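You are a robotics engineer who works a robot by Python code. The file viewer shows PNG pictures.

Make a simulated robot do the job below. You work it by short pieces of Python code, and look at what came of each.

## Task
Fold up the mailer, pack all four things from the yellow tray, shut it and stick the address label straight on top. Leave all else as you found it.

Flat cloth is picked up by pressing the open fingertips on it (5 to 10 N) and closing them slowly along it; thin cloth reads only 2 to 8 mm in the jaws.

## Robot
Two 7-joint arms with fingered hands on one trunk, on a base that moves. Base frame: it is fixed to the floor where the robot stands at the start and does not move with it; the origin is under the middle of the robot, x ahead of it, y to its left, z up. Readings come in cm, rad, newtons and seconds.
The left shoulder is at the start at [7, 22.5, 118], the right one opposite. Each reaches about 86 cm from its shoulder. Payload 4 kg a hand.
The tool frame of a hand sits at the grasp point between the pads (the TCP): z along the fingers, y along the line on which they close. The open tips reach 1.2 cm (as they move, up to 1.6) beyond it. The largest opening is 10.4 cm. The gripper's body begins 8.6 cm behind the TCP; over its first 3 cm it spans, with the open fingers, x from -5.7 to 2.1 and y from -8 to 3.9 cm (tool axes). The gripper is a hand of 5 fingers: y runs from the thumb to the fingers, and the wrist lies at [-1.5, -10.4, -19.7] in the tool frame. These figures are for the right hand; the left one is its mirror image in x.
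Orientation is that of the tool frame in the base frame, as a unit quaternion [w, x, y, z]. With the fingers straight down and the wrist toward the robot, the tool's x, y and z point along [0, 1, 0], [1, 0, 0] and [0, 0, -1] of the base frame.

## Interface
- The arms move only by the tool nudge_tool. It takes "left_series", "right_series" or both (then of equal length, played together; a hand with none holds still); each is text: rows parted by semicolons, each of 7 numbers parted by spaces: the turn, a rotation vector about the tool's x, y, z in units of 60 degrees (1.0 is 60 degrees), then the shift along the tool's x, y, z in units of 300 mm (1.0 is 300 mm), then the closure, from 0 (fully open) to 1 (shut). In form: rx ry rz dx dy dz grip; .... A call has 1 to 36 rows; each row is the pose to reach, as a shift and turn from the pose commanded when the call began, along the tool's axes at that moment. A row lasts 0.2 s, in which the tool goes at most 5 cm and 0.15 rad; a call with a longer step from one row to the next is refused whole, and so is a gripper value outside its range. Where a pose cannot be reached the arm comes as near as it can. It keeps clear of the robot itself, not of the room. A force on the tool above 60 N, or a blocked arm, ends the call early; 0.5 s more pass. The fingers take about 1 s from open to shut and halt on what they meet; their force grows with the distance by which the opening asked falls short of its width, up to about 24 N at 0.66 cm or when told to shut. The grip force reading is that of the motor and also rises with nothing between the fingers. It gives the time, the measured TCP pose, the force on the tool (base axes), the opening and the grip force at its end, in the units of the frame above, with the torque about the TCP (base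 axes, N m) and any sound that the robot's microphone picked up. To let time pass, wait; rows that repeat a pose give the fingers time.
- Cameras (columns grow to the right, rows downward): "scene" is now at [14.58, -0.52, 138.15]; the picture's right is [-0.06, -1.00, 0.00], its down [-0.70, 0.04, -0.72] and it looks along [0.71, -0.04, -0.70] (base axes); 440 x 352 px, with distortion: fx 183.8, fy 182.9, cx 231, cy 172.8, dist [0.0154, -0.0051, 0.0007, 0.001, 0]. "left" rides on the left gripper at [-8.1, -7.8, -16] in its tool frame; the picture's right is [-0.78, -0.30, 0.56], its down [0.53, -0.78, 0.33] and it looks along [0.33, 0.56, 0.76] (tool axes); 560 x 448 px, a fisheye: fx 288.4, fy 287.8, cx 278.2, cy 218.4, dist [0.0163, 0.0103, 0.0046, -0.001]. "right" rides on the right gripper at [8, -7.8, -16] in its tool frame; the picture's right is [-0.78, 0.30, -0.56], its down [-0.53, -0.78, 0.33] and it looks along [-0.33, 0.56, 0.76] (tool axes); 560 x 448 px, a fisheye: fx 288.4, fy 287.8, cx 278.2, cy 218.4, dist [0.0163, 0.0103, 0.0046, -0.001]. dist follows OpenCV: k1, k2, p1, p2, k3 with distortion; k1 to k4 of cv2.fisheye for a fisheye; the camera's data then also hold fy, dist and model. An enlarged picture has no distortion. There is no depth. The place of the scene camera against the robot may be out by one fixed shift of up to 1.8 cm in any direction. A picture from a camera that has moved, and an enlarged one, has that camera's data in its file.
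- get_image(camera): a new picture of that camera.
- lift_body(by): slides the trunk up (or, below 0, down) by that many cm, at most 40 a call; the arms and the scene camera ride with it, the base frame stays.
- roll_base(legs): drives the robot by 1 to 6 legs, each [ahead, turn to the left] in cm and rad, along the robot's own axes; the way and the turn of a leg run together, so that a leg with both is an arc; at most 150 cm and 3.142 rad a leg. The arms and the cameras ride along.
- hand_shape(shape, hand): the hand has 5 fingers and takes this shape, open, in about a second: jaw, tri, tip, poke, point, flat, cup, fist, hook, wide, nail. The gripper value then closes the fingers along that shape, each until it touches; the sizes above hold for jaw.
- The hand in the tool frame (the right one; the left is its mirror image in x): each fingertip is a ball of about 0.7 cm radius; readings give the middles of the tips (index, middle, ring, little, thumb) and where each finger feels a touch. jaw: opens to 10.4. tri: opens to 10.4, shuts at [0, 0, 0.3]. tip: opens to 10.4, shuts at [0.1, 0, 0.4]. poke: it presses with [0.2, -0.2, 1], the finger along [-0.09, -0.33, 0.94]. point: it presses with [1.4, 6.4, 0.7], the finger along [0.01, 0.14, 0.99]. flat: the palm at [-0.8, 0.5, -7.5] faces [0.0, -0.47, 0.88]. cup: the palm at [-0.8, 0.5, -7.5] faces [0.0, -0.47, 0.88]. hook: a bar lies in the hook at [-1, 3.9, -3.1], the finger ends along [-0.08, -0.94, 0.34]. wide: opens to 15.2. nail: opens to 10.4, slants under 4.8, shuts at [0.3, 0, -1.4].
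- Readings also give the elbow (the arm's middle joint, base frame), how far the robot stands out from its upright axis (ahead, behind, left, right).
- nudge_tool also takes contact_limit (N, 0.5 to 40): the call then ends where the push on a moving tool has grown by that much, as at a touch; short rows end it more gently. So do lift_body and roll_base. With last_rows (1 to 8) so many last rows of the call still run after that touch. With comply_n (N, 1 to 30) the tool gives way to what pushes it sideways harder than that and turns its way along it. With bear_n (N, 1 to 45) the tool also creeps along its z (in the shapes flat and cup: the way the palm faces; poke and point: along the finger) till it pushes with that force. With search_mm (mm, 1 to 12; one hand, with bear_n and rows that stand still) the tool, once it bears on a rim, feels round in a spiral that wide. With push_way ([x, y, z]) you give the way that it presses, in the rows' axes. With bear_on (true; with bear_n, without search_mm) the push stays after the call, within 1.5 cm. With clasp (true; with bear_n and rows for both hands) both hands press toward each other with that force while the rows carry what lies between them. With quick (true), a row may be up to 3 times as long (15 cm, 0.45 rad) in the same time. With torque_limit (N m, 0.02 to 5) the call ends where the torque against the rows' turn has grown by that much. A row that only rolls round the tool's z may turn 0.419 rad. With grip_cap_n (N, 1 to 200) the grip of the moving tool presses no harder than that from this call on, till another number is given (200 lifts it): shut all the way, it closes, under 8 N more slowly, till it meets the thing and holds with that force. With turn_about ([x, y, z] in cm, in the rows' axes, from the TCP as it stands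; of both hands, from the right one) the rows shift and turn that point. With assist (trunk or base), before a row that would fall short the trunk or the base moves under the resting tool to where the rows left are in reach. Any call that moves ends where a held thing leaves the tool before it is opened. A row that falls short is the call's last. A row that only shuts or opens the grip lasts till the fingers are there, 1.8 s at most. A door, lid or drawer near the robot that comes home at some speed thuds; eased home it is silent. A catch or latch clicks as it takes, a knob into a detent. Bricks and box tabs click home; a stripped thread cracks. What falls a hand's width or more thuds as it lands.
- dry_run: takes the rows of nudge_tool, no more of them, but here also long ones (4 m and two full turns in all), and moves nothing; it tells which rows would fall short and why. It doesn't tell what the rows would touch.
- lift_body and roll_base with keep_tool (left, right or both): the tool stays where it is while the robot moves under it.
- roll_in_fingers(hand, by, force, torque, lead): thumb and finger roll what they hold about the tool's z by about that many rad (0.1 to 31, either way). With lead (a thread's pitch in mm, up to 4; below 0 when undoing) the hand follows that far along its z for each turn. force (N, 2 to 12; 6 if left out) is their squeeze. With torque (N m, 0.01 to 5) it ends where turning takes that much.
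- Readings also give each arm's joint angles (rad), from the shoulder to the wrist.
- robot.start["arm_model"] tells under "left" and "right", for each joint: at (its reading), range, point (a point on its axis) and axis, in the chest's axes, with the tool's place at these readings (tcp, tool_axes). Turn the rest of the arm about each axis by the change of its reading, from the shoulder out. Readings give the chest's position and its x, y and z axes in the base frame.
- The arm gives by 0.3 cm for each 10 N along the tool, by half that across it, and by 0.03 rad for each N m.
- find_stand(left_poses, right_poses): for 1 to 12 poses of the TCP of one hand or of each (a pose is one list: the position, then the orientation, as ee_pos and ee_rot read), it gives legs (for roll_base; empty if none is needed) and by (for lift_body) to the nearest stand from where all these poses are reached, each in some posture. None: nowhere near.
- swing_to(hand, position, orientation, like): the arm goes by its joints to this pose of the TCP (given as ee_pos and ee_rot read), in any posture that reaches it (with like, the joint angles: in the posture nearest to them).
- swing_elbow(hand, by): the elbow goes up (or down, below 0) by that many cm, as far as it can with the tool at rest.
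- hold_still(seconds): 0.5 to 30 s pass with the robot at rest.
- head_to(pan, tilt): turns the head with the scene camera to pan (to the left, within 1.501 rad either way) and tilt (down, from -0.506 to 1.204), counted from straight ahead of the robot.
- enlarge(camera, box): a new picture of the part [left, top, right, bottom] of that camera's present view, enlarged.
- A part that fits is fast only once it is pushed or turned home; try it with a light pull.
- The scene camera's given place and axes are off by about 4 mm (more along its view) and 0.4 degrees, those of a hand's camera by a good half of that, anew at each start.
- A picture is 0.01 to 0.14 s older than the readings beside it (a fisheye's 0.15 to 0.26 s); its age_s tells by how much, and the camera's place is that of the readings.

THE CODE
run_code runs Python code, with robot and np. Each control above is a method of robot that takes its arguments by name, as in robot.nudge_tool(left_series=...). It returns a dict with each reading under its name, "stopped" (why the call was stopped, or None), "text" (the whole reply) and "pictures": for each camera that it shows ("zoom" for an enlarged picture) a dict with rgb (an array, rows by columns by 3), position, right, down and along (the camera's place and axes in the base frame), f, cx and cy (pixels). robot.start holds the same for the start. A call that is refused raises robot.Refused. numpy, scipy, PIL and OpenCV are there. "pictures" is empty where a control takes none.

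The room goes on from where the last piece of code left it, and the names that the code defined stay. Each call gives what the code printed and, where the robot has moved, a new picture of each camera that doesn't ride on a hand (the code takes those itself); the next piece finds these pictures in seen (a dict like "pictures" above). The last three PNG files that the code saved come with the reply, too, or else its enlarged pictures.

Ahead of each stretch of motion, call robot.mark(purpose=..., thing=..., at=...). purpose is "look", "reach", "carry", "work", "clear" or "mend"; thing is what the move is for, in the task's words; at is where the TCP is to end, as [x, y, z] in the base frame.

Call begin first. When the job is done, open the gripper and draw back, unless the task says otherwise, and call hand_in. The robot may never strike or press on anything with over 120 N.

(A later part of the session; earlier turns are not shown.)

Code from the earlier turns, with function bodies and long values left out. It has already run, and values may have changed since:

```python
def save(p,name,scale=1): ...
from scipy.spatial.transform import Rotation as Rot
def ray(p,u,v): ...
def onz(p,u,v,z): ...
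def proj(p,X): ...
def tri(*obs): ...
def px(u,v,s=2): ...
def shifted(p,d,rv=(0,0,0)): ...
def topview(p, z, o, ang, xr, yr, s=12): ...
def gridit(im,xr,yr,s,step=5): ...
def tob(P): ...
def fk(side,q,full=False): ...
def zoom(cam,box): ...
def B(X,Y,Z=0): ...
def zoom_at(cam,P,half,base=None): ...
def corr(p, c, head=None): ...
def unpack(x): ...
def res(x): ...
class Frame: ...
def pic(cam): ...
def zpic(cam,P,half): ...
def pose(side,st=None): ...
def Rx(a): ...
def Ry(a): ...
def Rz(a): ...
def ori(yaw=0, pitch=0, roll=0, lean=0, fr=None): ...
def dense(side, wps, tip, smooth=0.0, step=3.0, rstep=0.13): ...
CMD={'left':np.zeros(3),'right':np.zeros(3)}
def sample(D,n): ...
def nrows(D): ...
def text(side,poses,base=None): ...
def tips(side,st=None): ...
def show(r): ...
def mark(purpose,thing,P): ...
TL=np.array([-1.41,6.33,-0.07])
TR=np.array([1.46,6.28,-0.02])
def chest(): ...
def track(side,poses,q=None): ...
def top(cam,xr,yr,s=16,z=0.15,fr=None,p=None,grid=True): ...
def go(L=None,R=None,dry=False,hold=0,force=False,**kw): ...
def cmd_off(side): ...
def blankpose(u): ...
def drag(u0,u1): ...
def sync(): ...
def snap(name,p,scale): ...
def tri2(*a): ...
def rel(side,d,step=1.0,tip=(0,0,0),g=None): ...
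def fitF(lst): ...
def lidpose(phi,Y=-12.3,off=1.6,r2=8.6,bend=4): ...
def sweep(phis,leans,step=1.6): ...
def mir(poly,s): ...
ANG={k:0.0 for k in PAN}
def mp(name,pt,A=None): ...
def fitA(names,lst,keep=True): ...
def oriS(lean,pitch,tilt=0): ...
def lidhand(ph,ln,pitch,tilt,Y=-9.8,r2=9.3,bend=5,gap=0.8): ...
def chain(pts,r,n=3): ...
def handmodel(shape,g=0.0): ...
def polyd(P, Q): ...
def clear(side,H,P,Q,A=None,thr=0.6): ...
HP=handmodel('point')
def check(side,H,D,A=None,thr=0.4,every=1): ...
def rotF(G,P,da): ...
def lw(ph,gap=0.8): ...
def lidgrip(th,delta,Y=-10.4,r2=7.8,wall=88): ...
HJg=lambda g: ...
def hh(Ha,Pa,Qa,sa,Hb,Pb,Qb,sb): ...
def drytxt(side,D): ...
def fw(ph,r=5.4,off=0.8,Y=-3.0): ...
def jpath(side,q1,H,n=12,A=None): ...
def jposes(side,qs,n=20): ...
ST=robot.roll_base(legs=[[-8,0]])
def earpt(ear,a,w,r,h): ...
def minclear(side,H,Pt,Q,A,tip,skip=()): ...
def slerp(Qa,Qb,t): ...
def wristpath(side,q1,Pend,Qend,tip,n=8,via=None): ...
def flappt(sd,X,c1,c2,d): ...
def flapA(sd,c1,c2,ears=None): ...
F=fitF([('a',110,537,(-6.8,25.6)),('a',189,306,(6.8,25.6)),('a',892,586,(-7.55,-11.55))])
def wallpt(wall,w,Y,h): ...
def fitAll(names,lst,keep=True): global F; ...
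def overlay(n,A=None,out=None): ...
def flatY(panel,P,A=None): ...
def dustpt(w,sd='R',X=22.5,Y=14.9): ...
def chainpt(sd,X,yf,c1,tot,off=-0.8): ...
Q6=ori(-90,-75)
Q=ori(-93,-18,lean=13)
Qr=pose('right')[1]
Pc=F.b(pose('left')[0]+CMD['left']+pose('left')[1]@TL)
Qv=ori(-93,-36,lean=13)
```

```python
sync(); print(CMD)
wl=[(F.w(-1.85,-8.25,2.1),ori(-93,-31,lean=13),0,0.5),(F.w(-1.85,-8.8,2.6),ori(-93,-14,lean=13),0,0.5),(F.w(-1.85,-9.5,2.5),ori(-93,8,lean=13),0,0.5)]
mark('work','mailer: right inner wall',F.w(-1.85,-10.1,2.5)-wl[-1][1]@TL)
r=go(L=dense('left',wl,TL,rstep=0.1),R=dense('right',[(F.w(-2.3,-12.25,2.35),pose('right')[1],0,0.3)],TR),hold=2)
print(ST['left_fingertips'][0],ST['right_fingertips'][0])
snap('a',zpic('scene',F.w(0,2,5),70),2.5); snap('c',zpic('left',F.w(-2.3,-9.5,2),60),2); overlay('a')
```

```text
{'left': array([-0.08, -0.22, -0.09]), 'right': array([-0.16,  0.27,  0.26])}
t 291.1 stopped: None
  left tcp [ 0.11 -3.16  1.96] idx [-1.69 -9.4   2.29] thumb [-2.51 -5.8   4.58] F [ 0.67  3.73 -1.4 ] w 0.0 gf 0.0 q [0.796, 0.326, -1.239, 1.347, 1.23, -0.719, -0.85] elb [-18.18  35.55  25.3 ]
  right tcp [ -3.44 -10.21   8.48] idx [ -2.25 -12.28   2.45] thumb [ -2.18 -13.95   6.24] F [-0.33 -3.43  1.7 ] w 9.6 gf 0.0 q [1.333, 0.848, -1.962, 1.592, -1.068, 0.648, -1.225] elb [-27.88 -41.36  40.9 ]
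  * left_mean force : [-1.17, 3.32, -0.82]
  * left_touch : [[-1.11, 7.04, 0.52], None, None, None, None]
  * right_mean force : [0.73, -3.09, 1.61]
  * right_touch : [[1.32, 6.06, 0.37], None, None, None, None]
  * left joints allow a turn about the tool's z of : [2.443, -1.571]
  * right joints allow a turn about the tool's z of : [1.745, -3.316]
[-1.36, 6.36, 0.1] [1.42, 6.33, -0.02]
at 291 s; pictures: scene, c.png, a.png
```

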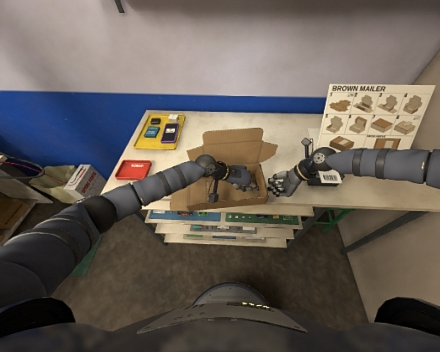

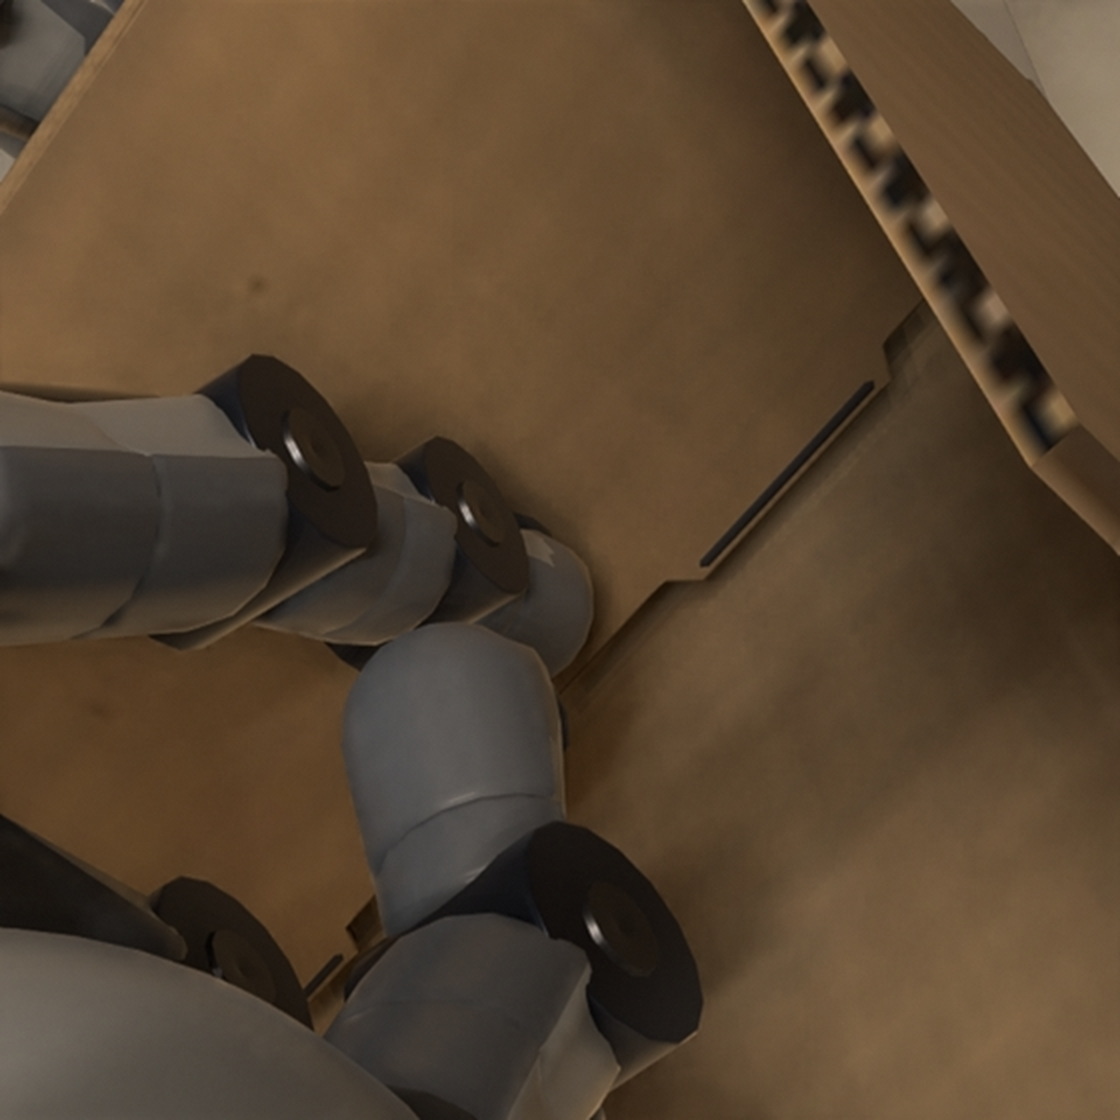

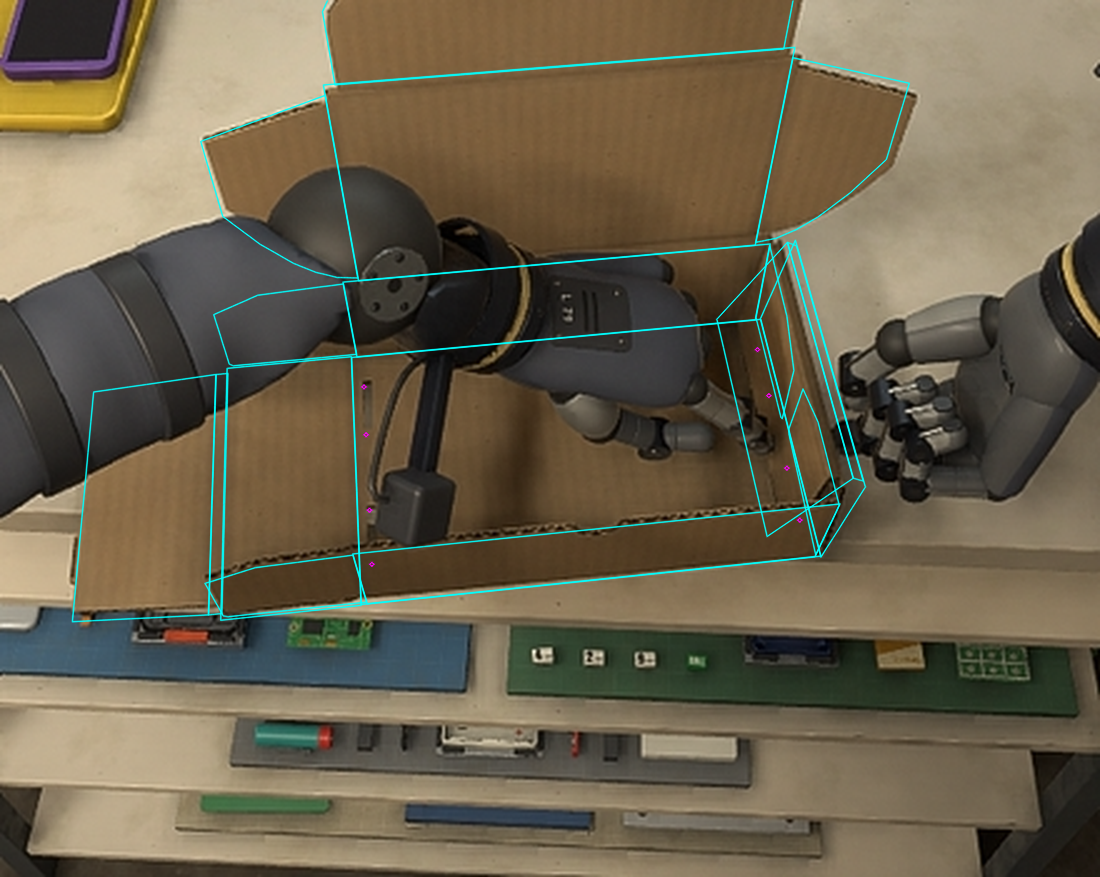

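```python
ANG.update(outR=90,stripR=76,inR=98); sync(); print(CMD)
r=go(L=rel('left',[-0.1,-1.9,0.0],0.3),R=rel('right',[0.0,1.7,-0.1],0.3),contact_limit=15)
print(ST['left_fingertips'][0],ST['right_fingertips'][0])
snap('a',zpic('scene',F.w(0,2,5),70),2.5); snap('c',zpic('left',F.w(-2.3,-10.5,1),50),2)
```

```text
{'left': array([0., 0., 0.]), 'right': array([0., 0., 0.])}
t 293.4 stopped: stopped in row 8 (left hand): the force on the tool changed by as much as was asked; the commanded pose now lies on the row's line, as far along as the tool got
  left tcp [ 0.24 -4.25  1.77] idx [ -1.46 -10.44   2.23] thumb [-2.39 -6.87  4.41] F [ 2.06  9.21 -1.8 ] w 0.0 gf 0.1 q [0.796, 0.3, -1.239, 1.326, 1.218, -0.712, -0.846] elb [-18.26  34.56  25.  ]
  right tcp [-3.36 -9.88  8.29] idx [ -2.32 -12.37   2.29] thumb [ -2.15 -13.76   6.25] F [-0.6  -9.59  2.3 ] w 9.6 gf 0.1 q [1.384, 0.827, -2.018, 1.623, -1.155, 0.616, -1.101] elb [-27.02 -40.87  42.07]
  * left_touch : [[-0.93, 6.93, 0.56], None, None, None, None]
  * right_touch : [[1.34, 6.19, 0.29], None, None, None, None]
  * left joints allow a turn about the tool's z of : [1.745, -1.396]
  * right joints allow a turn about the tool's z of : [1.92, -0.524]
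  * stopped in row 8 (left hand) : the force on the tool changed by as much as was asked; the commanded pose now lies on the row's line, as far along as the tool got
[-1.23, 6.32, 0.03] [1.29, 6.45, -0.09]
at 294 s; pictures: scene, a.png, c.png
```

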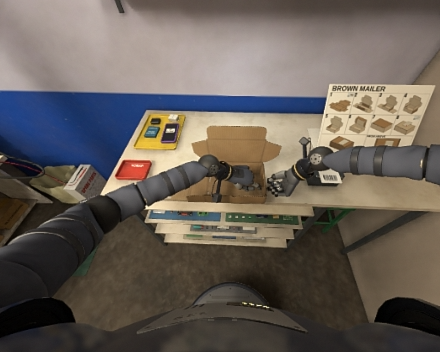

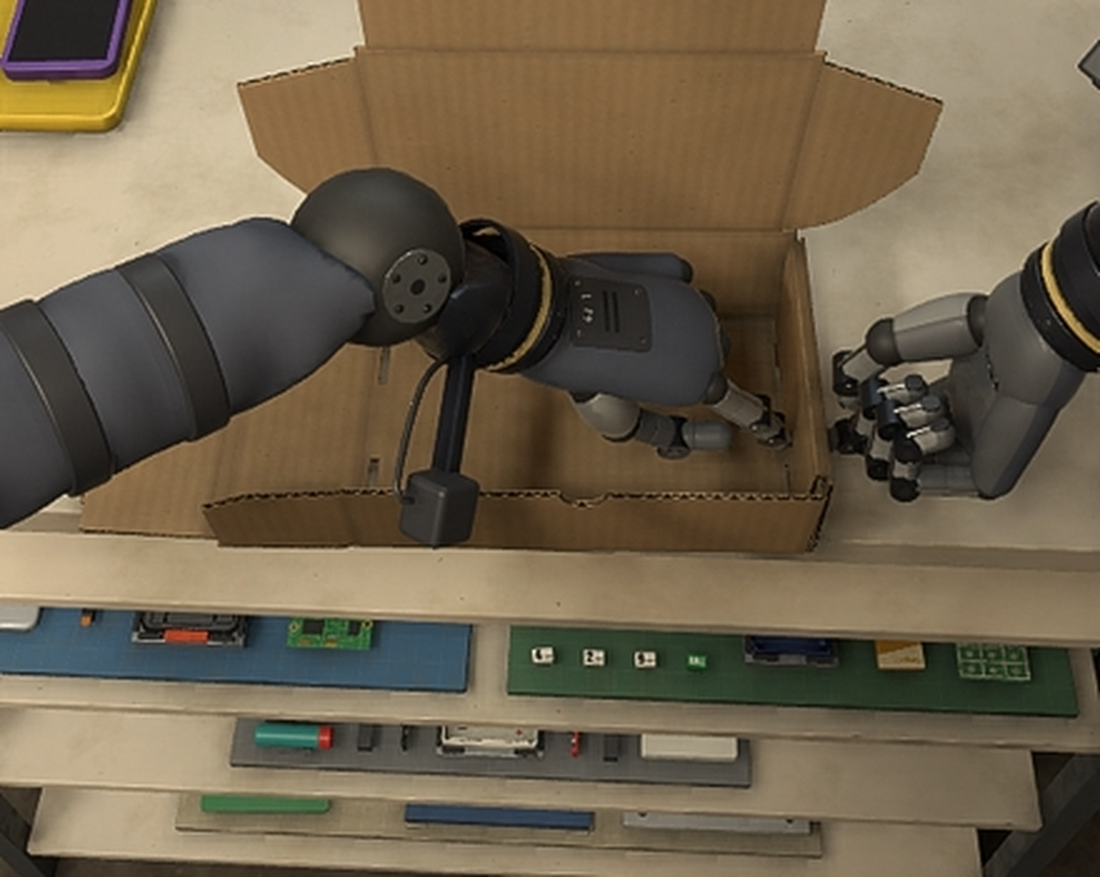

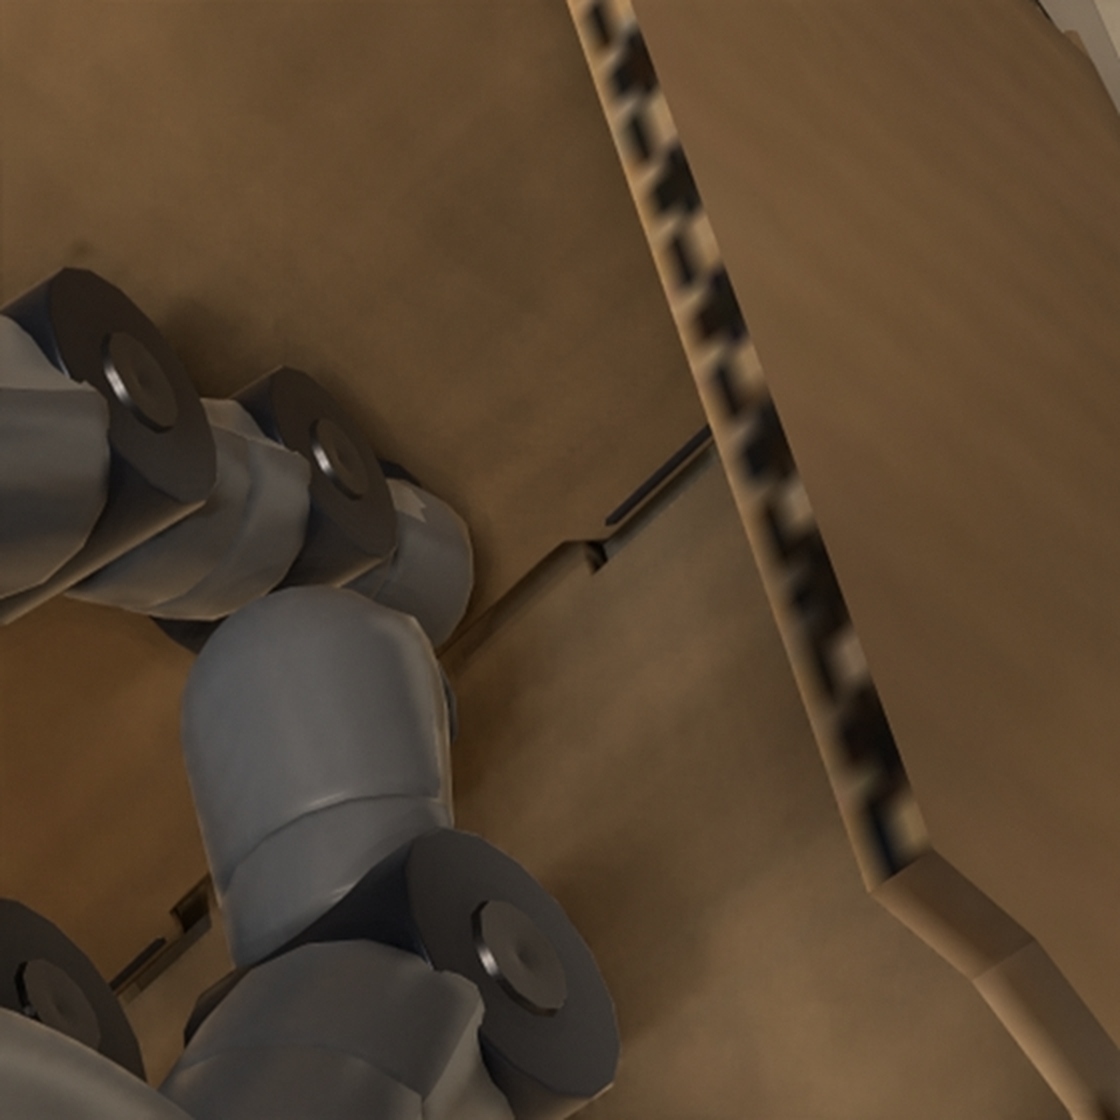

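```python
ANG.update(outR=90,stripR=74,inR=106)
F=Frame(F.w(1.5,-0.2,0),F.a-np.radians(7))
fitAll(['front','back','lid'],[('a',78,531,'inL',(-6.8,25.6)),('a',203,506,'earFL',(-12.5,18.2)),('a',812,551,'outR',(-7.55,-11.55)),('a',830,486,'outR',(-7.55,-18.35)),('a',237,85,'dustL',(25.8,16.3)),('a',943,101,'dustR',(25.8,-16.3)),('a',355,47,'lid',(28.75,10.45)),('a',826,52,'lid',(28.75,-10.45)),('a',803,238,'outR',(7.55,-18.35)),('a',374,459,'floor',(-2.3,10.93)),('a',382,383,'floor',(2.3,10.93)),('c',596,560,'floor',(-2.3,-10.93)),('c',185,915,'floor',(2.3,-10.93))])
sync(); print(CMD); Pl=F.b(pose('left')[0]+CMD['left']+pose('left')[1]@TL); Pr=F.b(pose('right')[0]+CMD['right']+pose('right')[1]@TR)
print(tips('left')[0],tips('right')[0],Pl,Pr); print(np.degrees(Rot.from_matrix(pose('left')[1]@ori(-90,8,lean=13).T).as_rotvec())@F.R)
```

```text
shift [ 0.28 -0.42 -0.28] T [ 6.48 -3.31  0.  ] 1.55 {'front': 83.0, 'back': 91.3, 'lid': 3.8} res [  2.  -1.  -1.  -0.  -1.   0.   2.  -3.   0.   5.  -1.  -5.   1.   0.  -0.  -1.  -1.  -3.   1.  -2.   1.   2. -18.  11.  27.  -9.]
{'left': array([-0.11, -0.49,  0.19]), 'right': array([-0.12,  0.4 , -0.12])}
[ -1.92 -10.12   2.23] [ -2.53 -12.15   2.29] [ -2.35 -10.58   2.48] [ -2.38 -11.61   2.3 ]
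[0.85 0.12 4.46]
at 294 s; pictures: scene
```

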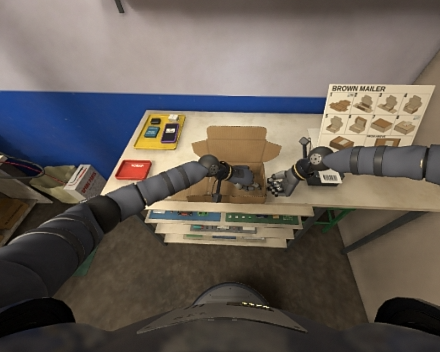

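```python
QL=ori(-88,14,lean=13)
mark('work','mailer: hold the floor at the right inner wall',F.w(-2.1,-10.1,0.9)-QL@TL)
r=go(L=dense('left',[(F.w(-2.15,-10.45,1.1),QL,0,0.5),(F.w(-2.1,-10.4,-0.05),QL,0,0.4)],TL),R=rel('right',[0,-0.25,0]),hold=3)
print(ST['left_fingertips'][0],ST['right_fingertips'][0])
snap('a',zpic('scene',F.w(0,-8,4),32),2.5); snap('c',zpic('left',F.w(-2.3,-10.5,1),50),2); overlay('a')
```

```text
t 296.1 stopped: None
  left tcp [-0.43 -3.81 -0.79] idx [ -1.92 -10.21   0.74] thumb [-2.9  -6.17  2.21] F [0.45 9.72 8.8 ] w 0.0 gf 0.0 q [0.71, 0.257, -1.126, 1.133, 1.567, -0.679, -1.346] elb [-25.73  31.01  23.38]
  right tcp [ -3.78 -10.07   8.14] idx [ -2.36 -12.27   2.42] thumb [ -2.11 -13.76   6.09] F [ 0.02 -9.53  0.3 ] w 9.6 gf 0.1 q [1.374, 0.831, -2.011, 1.613, -1.143, 0.623, -1.119] elb [-23.46 -43.43  41.65]
  * left_mean force : [-2.49, 10.82, 8.79]
  * left_touch : [[-1.33, 6.91, 0.38], None, None, None, None]
  * right_mean force : [1.97, -9.05, 0.85]
  * right_touch : [[1.44, 6.11, 0.37], None, None, None, None]
  * left joints allow a turn about the tool's z of : [1.396, -1.222]
  * right joints allow a turn about the tool's z of : [1.92, -0.524]
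[-1.4, 6.6, -0.09] [1.4, 6.13, -0.06]
at 296 s; pictures: scene, c.png, a.png
```

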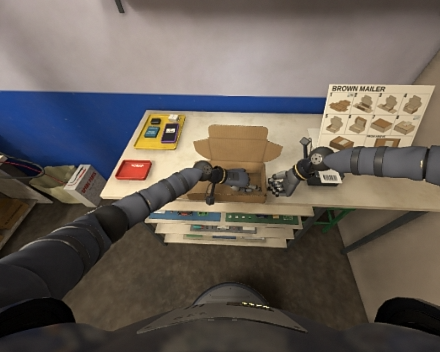

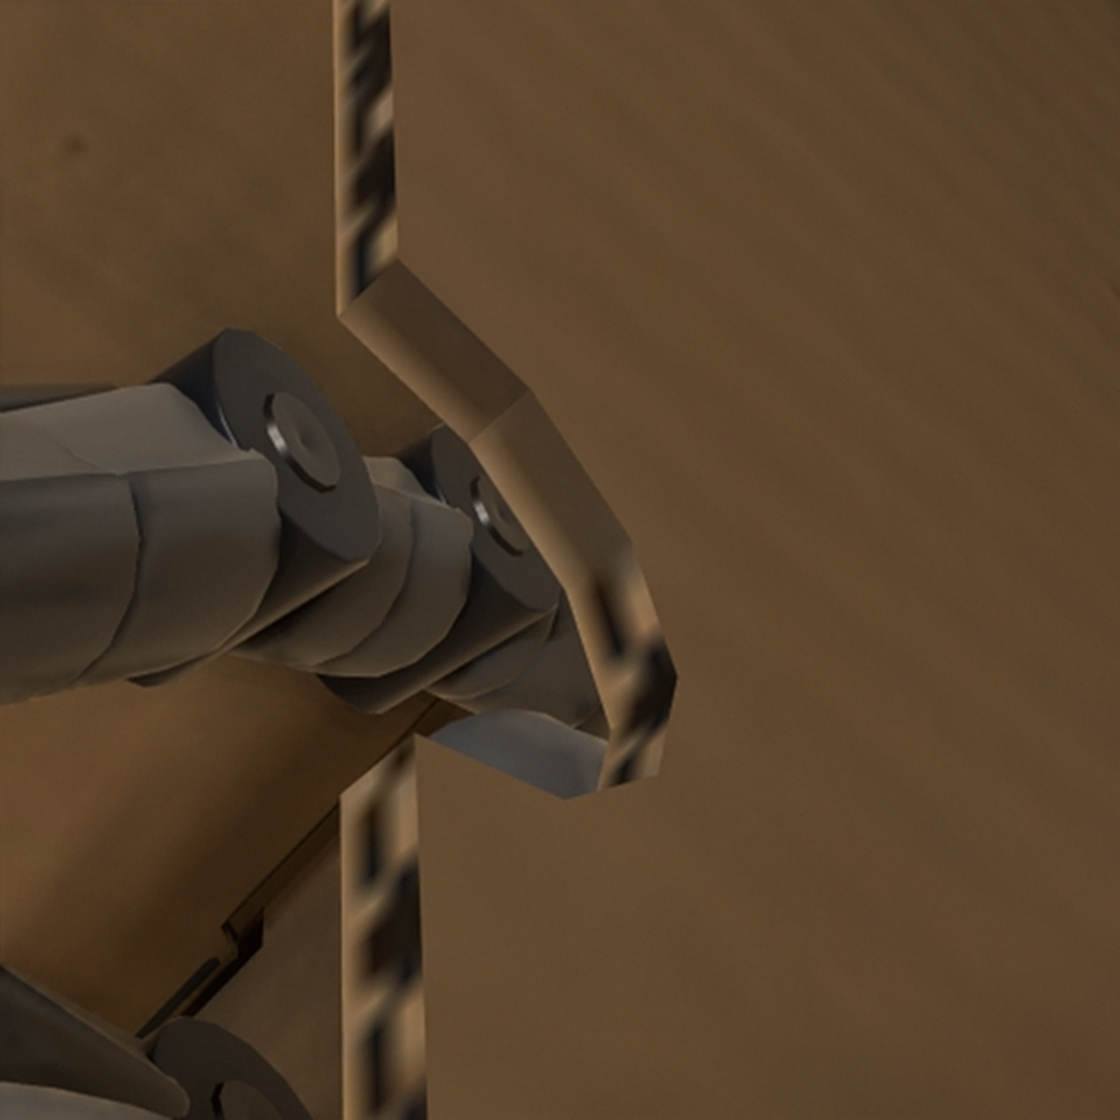

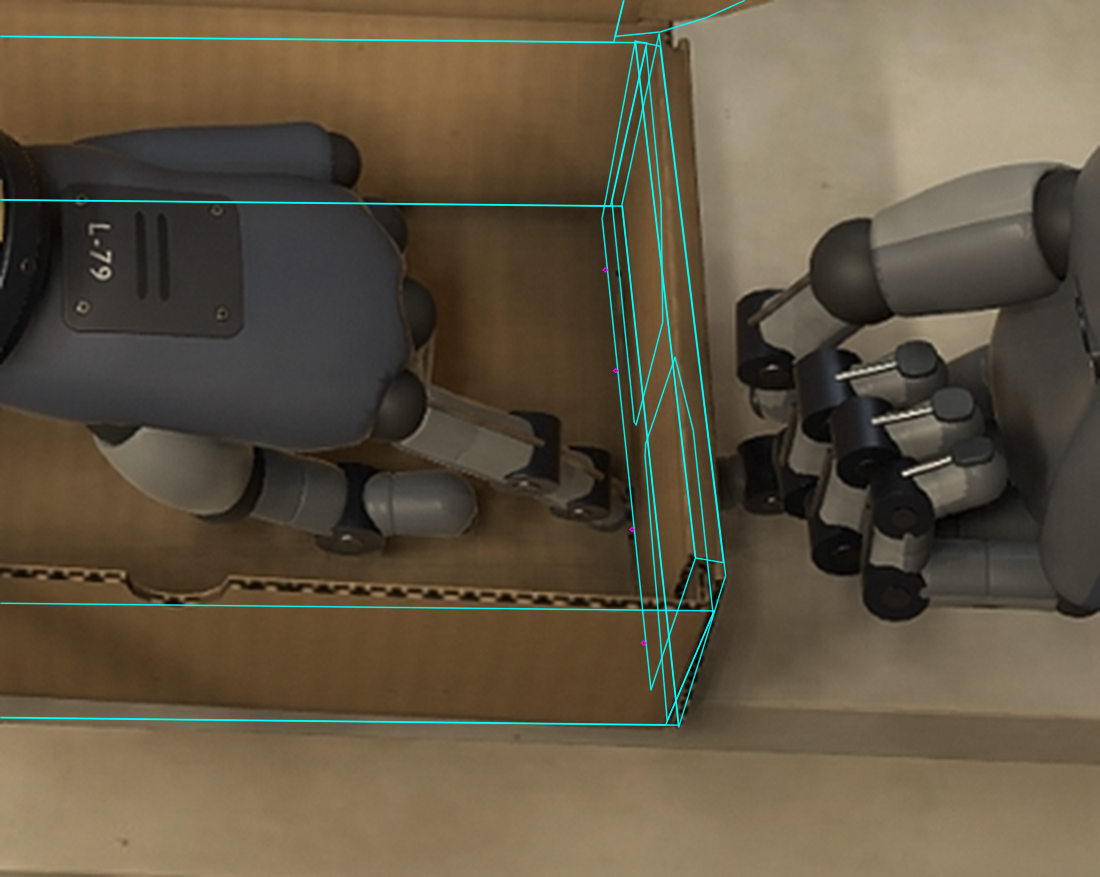

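```python
sync(); print(CMD)
mark('reach','mailer: top of the right wall',F.w(-1,-10.4,8.6)-Q6@TR)
r=go(L=rel('left',[0,0.3,-0.55],0.3),R=rel('right',[0,-2.4,0.1],0.8),hold=2)
print(ST['left_fingertips'][0],ST['right_fingertips'][0])
snap('a',zpic('scene',F.w(0,2,5),70),2.5); snap('b',zpic('scene',F.w(0,-10,3),24),2.5); snap('c',zpic('left',F.w(2.3,-10.5,1),50),2); overlay('a')
```

```text
{'left': array([-0.01, -0.52, -0.53]), 'right': array([-0.23,  0.39,  0.01])}
t 298.2 stopped: None
  left tcp [-0.47 -4.12 -0.91] idx [ -1.95 -10.61   0.81] thumb [-2.95 -6.45  2.12] F [ 0.39  0.31 10.4 ] w 0.0 gf 0.0 q [0.705, 0.251, -1.122, 1.129, 1.573, -0.675, -1.354] elb [-25.73  31.05  22.73]
  right tcp [ -4.03 -12.02   8.3 ] idx [ -2.57 -14.06   2.33] thumb [ -2.32 -15.66   6.18] F [-0.54 -0.48 -0.1 ] w 9.6 gf 0.1 q [1.346, 0.883, -1.97, 1.6, -1.098, 0.656, -1.215] elb [-24.55 -44.81  41.6 ]
  * left_mean force : [0.53, 1.65, 10.82]
  * left_touch : [[-1.53, 6.65, 0.24], None, None, None, None]
  * right_mean force : [0.17, -0.01, -0.21]
  * left joints allow a turn about the tool's z of : [1.396, -1.222]
  * right joints allow a turn about the tool's z of : [1.745, -3.316]
[-1.35, 6.74, -0.19] [1.4, 6.32, 0.05]
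at 298 s; pictures: scene, b.png, c.png, a.png
```

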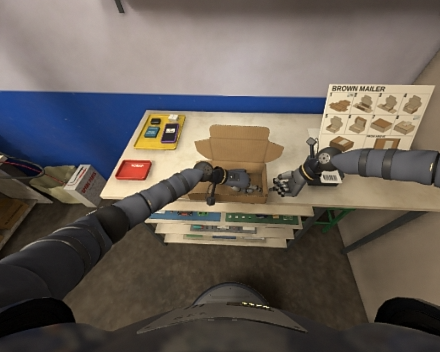

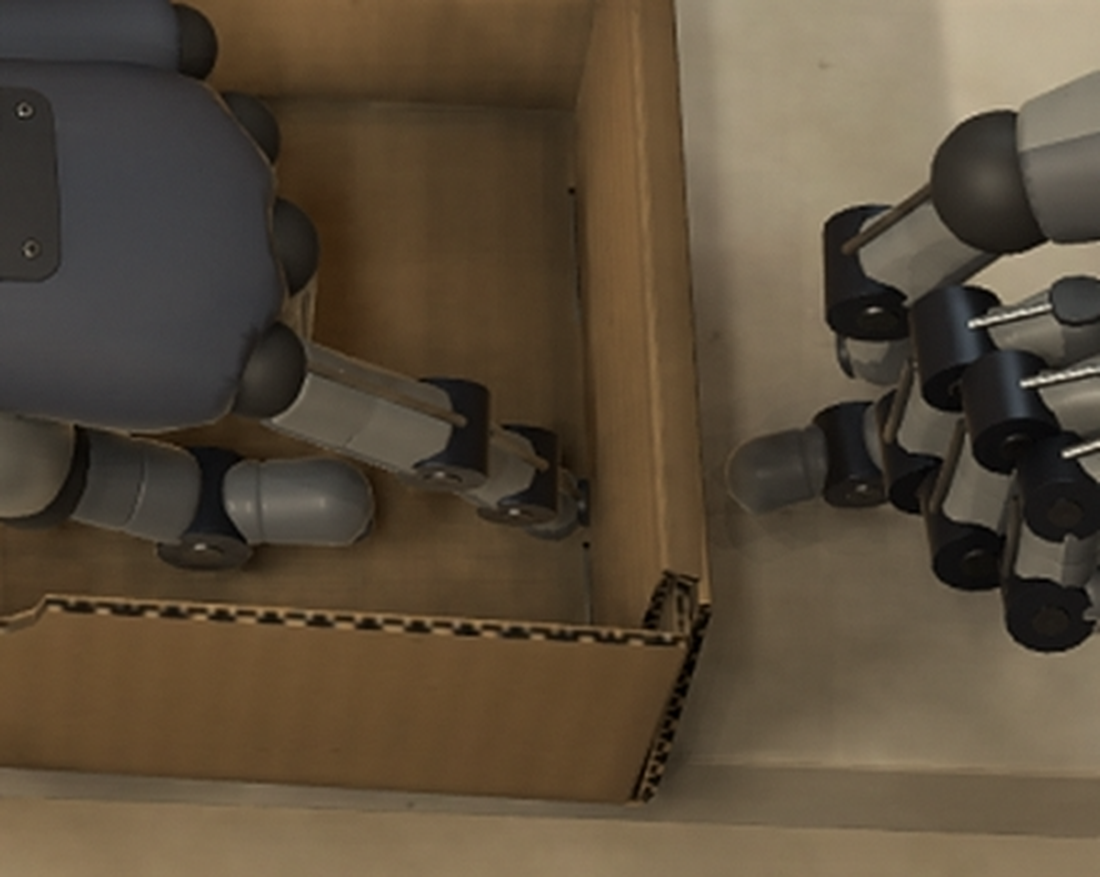

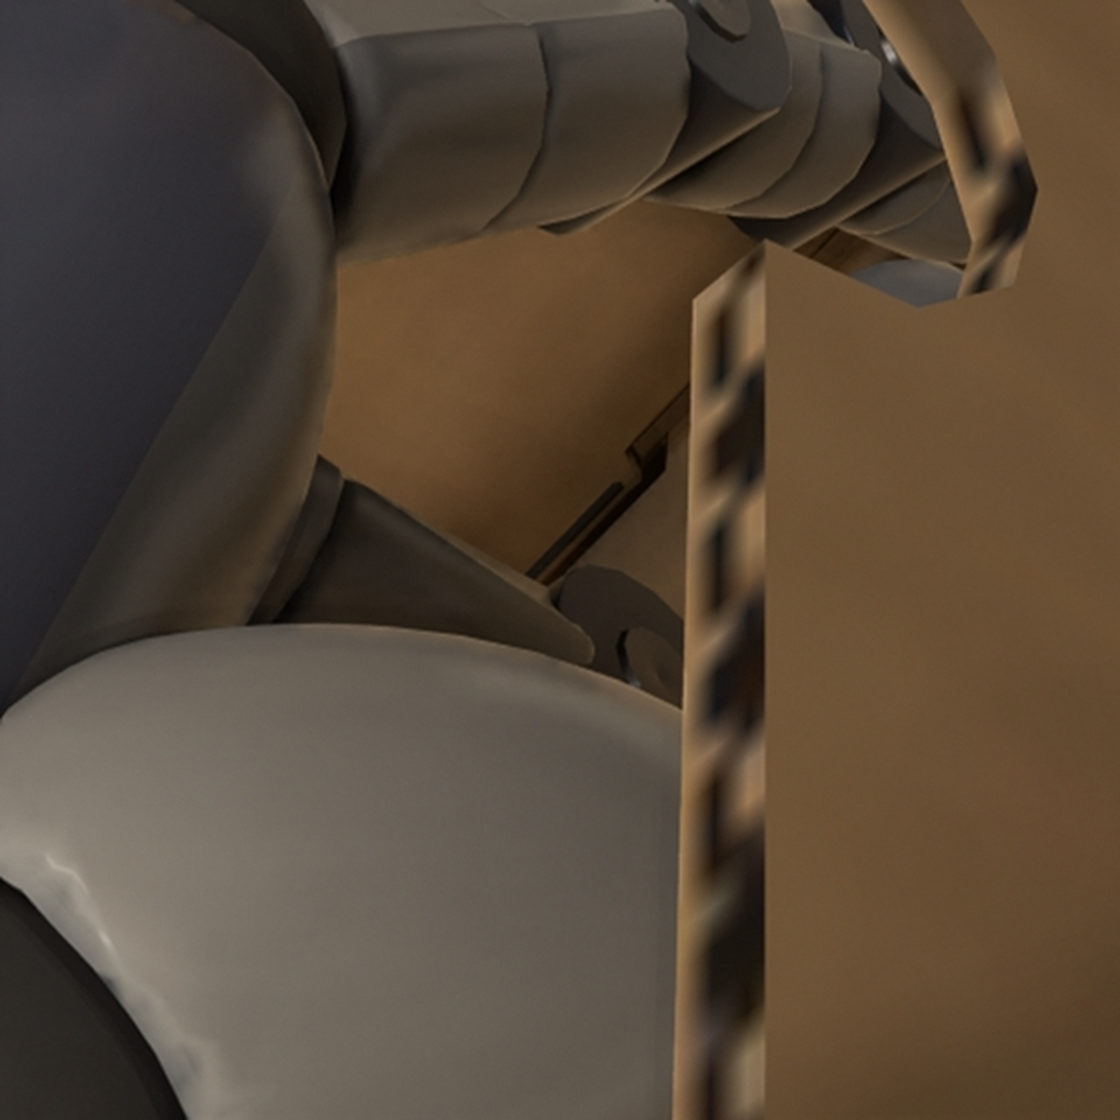

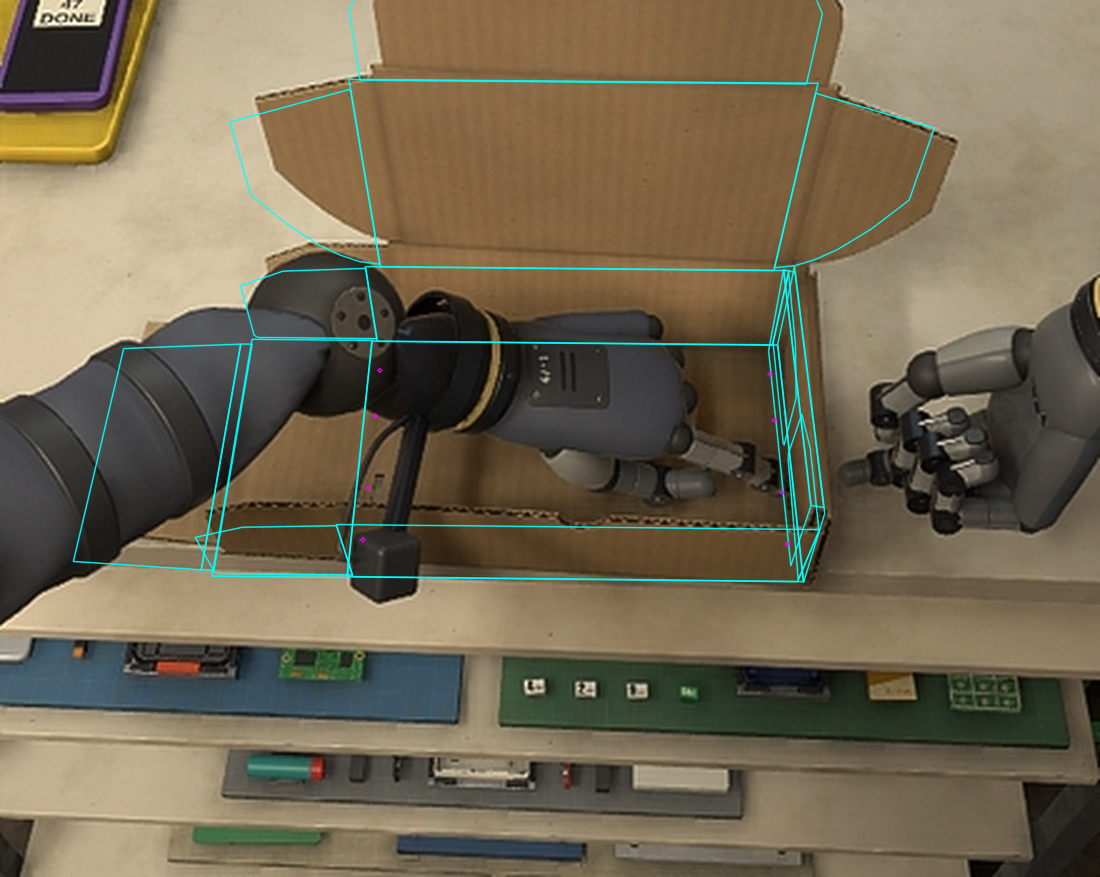

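```python
fitAll(['front','back','lid'],[('a',205,512,'earFL',(-12.5,18.2)),('a',148,323,'inL',(6.8,25.6)),('a',810,584,'outR',(-7.55,-11.55)),('a',829,519,'outR',(-7.55,-18.35)),('a',255,99,'dustL',(25.8,16.3)),('a',957,141,'dustR',(25.8,-16.3)),('a',371,65,'lid',(28.75,10.45)),('a',840,86,'lid',(28.75,-10.45)),('a',817,274,'outR',(7.55,-18.35)),('a',381,474,'floor',(-2.3,10.93)),('b',572,190,'floor',(5.4,-10.8)),('b',586,546,'floor',(-2.3,-10.8)),('b',706,606,'outR',(-7.55,-18.35))])
print(tips('left')[0],tips('right')[0]); sync(); print(CMD)
Q8=ori(-90,-82)
wa=[(F.w(-2.0,-13.7,7.0),Q8,0,2.5),(F.w(-1.4,-13.2,9.0),Q8,0,2),(F.w(-1.2,-10.55,9.0),Q8,0,2),(F.w(-1.2,-10.5,8.5),Q8,0,0.8)]
r=go(R=dense('right',wa,TR,smooth=0.2),hold=1)
snap('a',zpic('scene',F.w(0,-10,5),24),2.5); snap('c',zpic('left',F.w(-1.2,-11,7),50),2); snap('b',zpic('right',F.w(-1.2,-11,7),70),2);overlay('a');overlay('c');overlay('b')
```

```text
shift [ 0.32 -0.66 -3.29] T [ 6.81 -3.96  0.  ] -1.73 {'front': 83.0, 'back': 92.6, 'lid': 1.7} res [-1. -0. -0.  1. -2.  4.  0.  1.  1.  4.  1. -4.  2. -1.  0.  1. -2. -2. -2. -1.  1.  3.  1. -5. -1.  1.]
[ -1.7  -10.06   0.81] [ -2.12 -13.55   2.33]
{'left': array([-0.16,  0.05, -1.  ]), 'right': array([0., 0., 0.])}
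t 300.1 stopped: None
  left tcp [-0.67 -3.74 -0.8 ] idx [ -1.82 -10.06   0.8 ] thumb [-3.   -6.2   2.24] F [-0.72 -3.94 13.  ] w 0.0 gf 0.1 q [0.705, 0.25, -1.121, 1.129, 1.578, -0.677, -1.356] elb [-28.    29.98  23.16]
  right tcp [-2.55 -9.77 14.78] idx [ -1.15 -10.59   8.51] thumb [ -0.87 -12.92  11.97] F [-0.06  0.22  0.5 ] w 9.6 gf 0.0 q [1.306, 0.948, -1.812, 1.641, -0.918, 0.688, -1.3] elb [-24.21 -47.02  41.28]
  * left_touch : [[-1.57, 6.49, 0.44], None, None, None, None]
  * right joints allow a turn about the tool's z of : [2.094, -1.396]
at 300 s; pictures: scene, a.png, c.png, b.png
```

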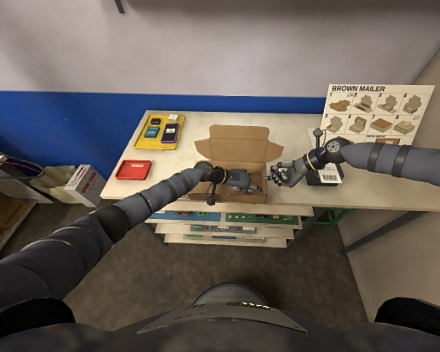

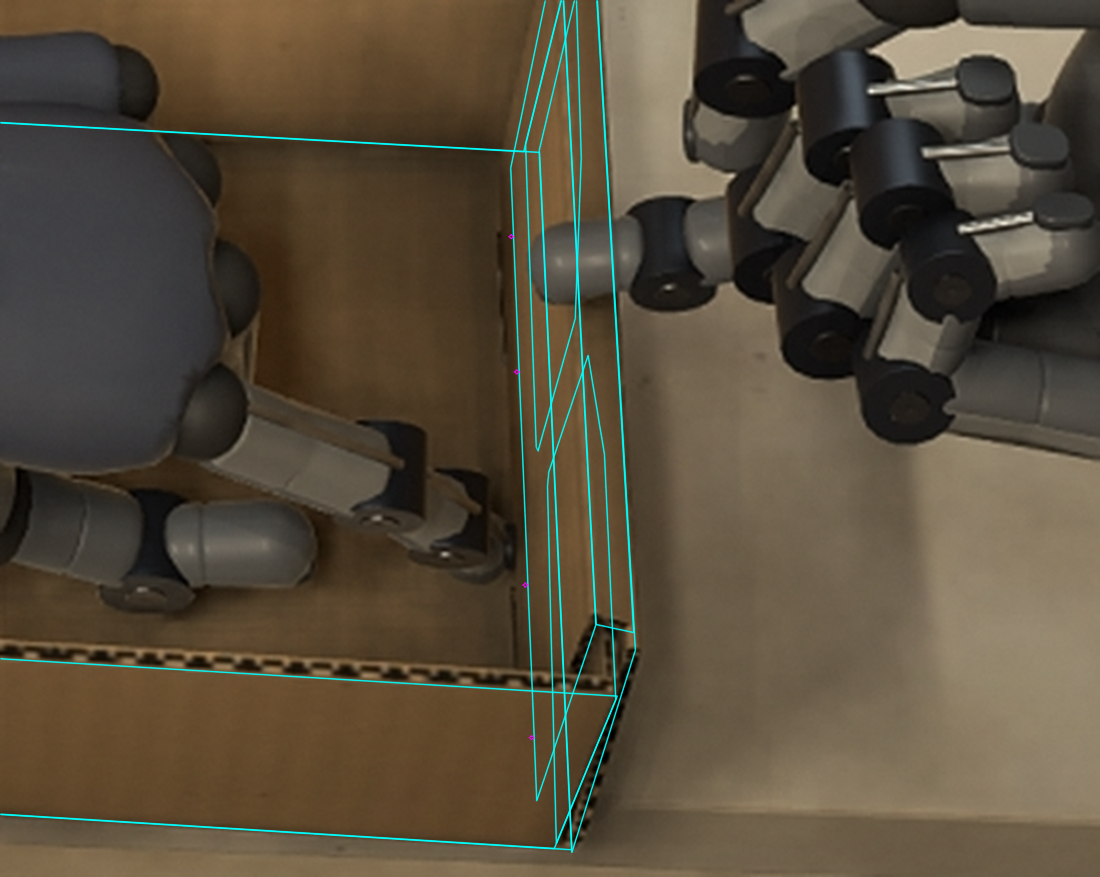

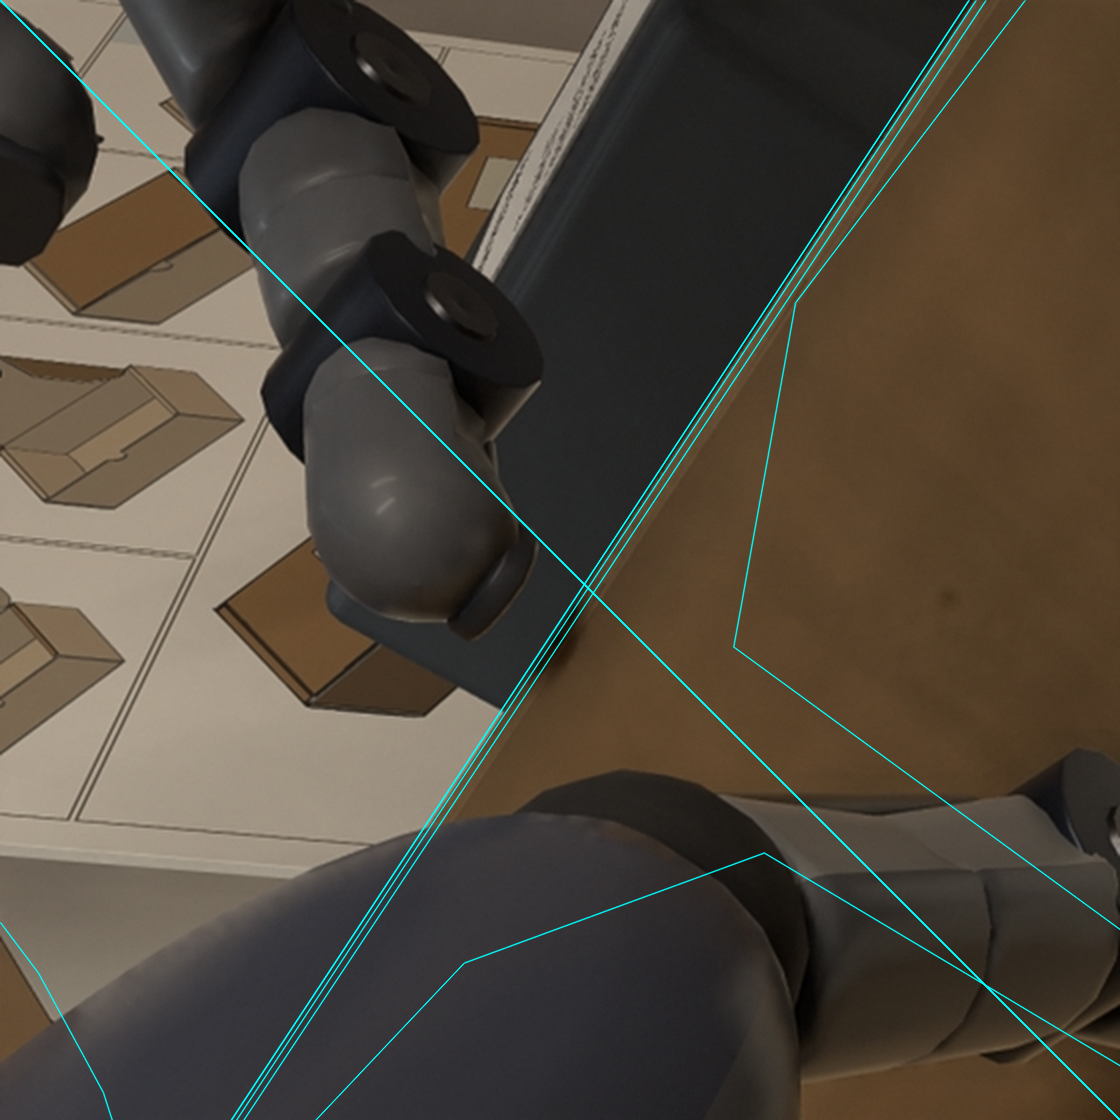

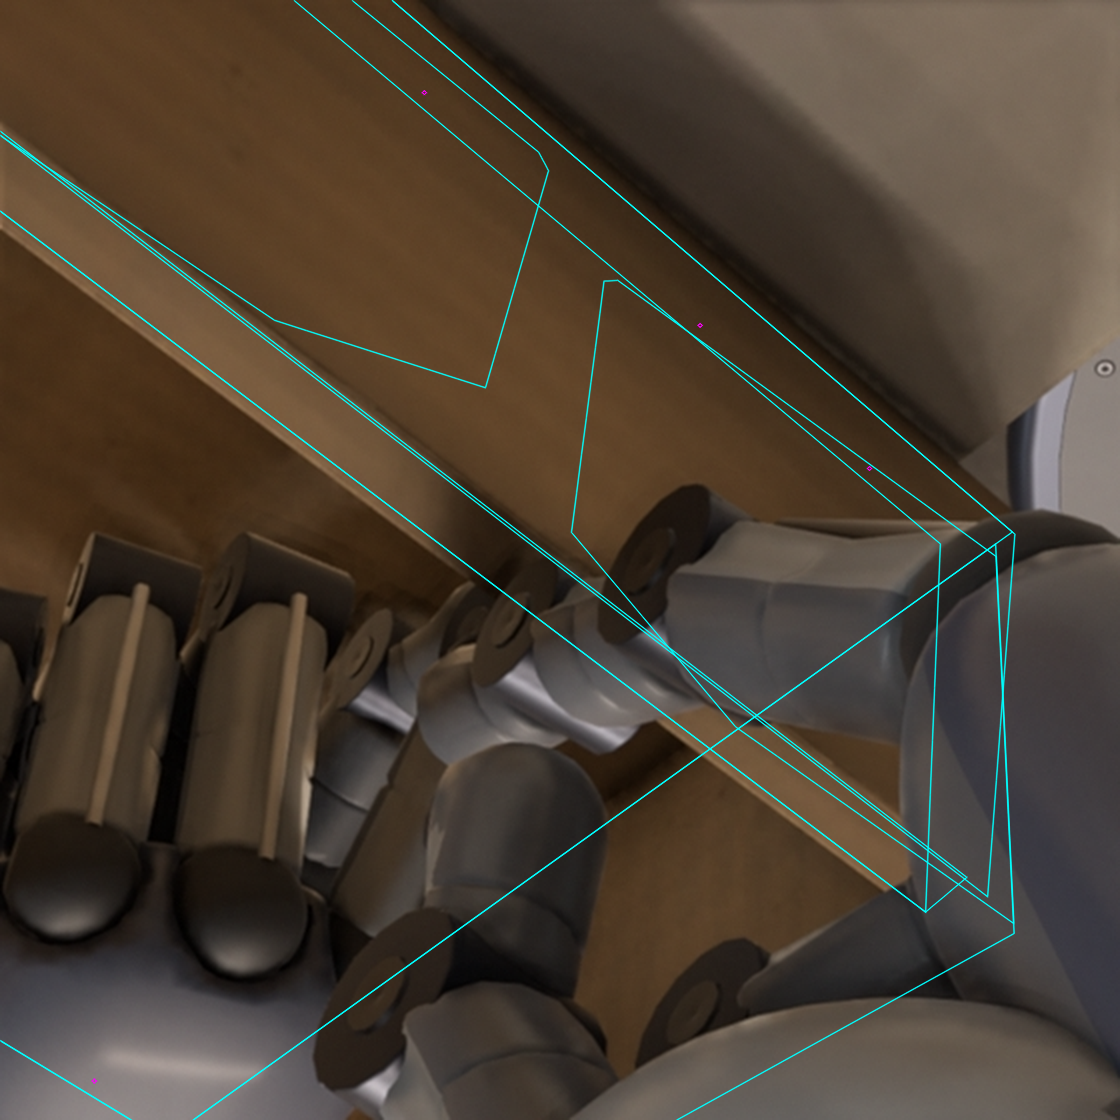

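```python
mark('work','mailer: top of the right wall',F.w(-1.2,-10.5,7.7)-Q8@TR)
r=go(R=rel('right',[0,0,-2.2],0.3),contact_limit=20,hold=2)
print(ST['left_fingertips'][0],ST['right_fingertips'][0])
snap('a',zpic('scene',F.w(0,-10,5),24),2.5); snap('c',zpic('left',F.w(2.3,-10.5,1),50),2); snap('b',zpic('left',F.w(-1.2,-11,7),50),2)
```

```text
t 302.8 stopped: None
  left tcp [-0.73 -3.86 -0.73] idx [-1.73 -9.96  0.73] thumb [-3.05 -6.33  2.31] F [ 2.07 -5.24 12.5 ] w 9.6 gf 0.1 q [0.707, 0.248, -1.122, 1.129, 1.573, -0.674, -1.349] elb [-28.    29.98  23.16]
  right tcp [-2.67 -9.61 13.33] idx [ -1.37 -10.07   7.83] thumb [ -0.95 -12.76  10.55] F [-2.26 -2.49 15.5 ] w 9.6 gf 0.0 q [1.292, 0.927, -1.841, 1.616, -0.899, 0.651, -1.34] elb [-23.48 -46.4   40.72]
  * left_mean force : [1.47, -4.85, 12.93]
  * left_touch : [[-1.57, 6.37, 0.5], None, None, None, None]
  * right_mean force : [-0.88, -2.76, 13.7]
  * right_touch : [[1.35, 6.09, -0.49], None, None, None, None]
  * right joints allow a turn about the tool's z of : [1.745, -1.396]
[-1.29, 6.22, -0.02] [1.25, 5.52, 0.31]
at 303 s; pictures: scene, a.png, c.png, b.png
```

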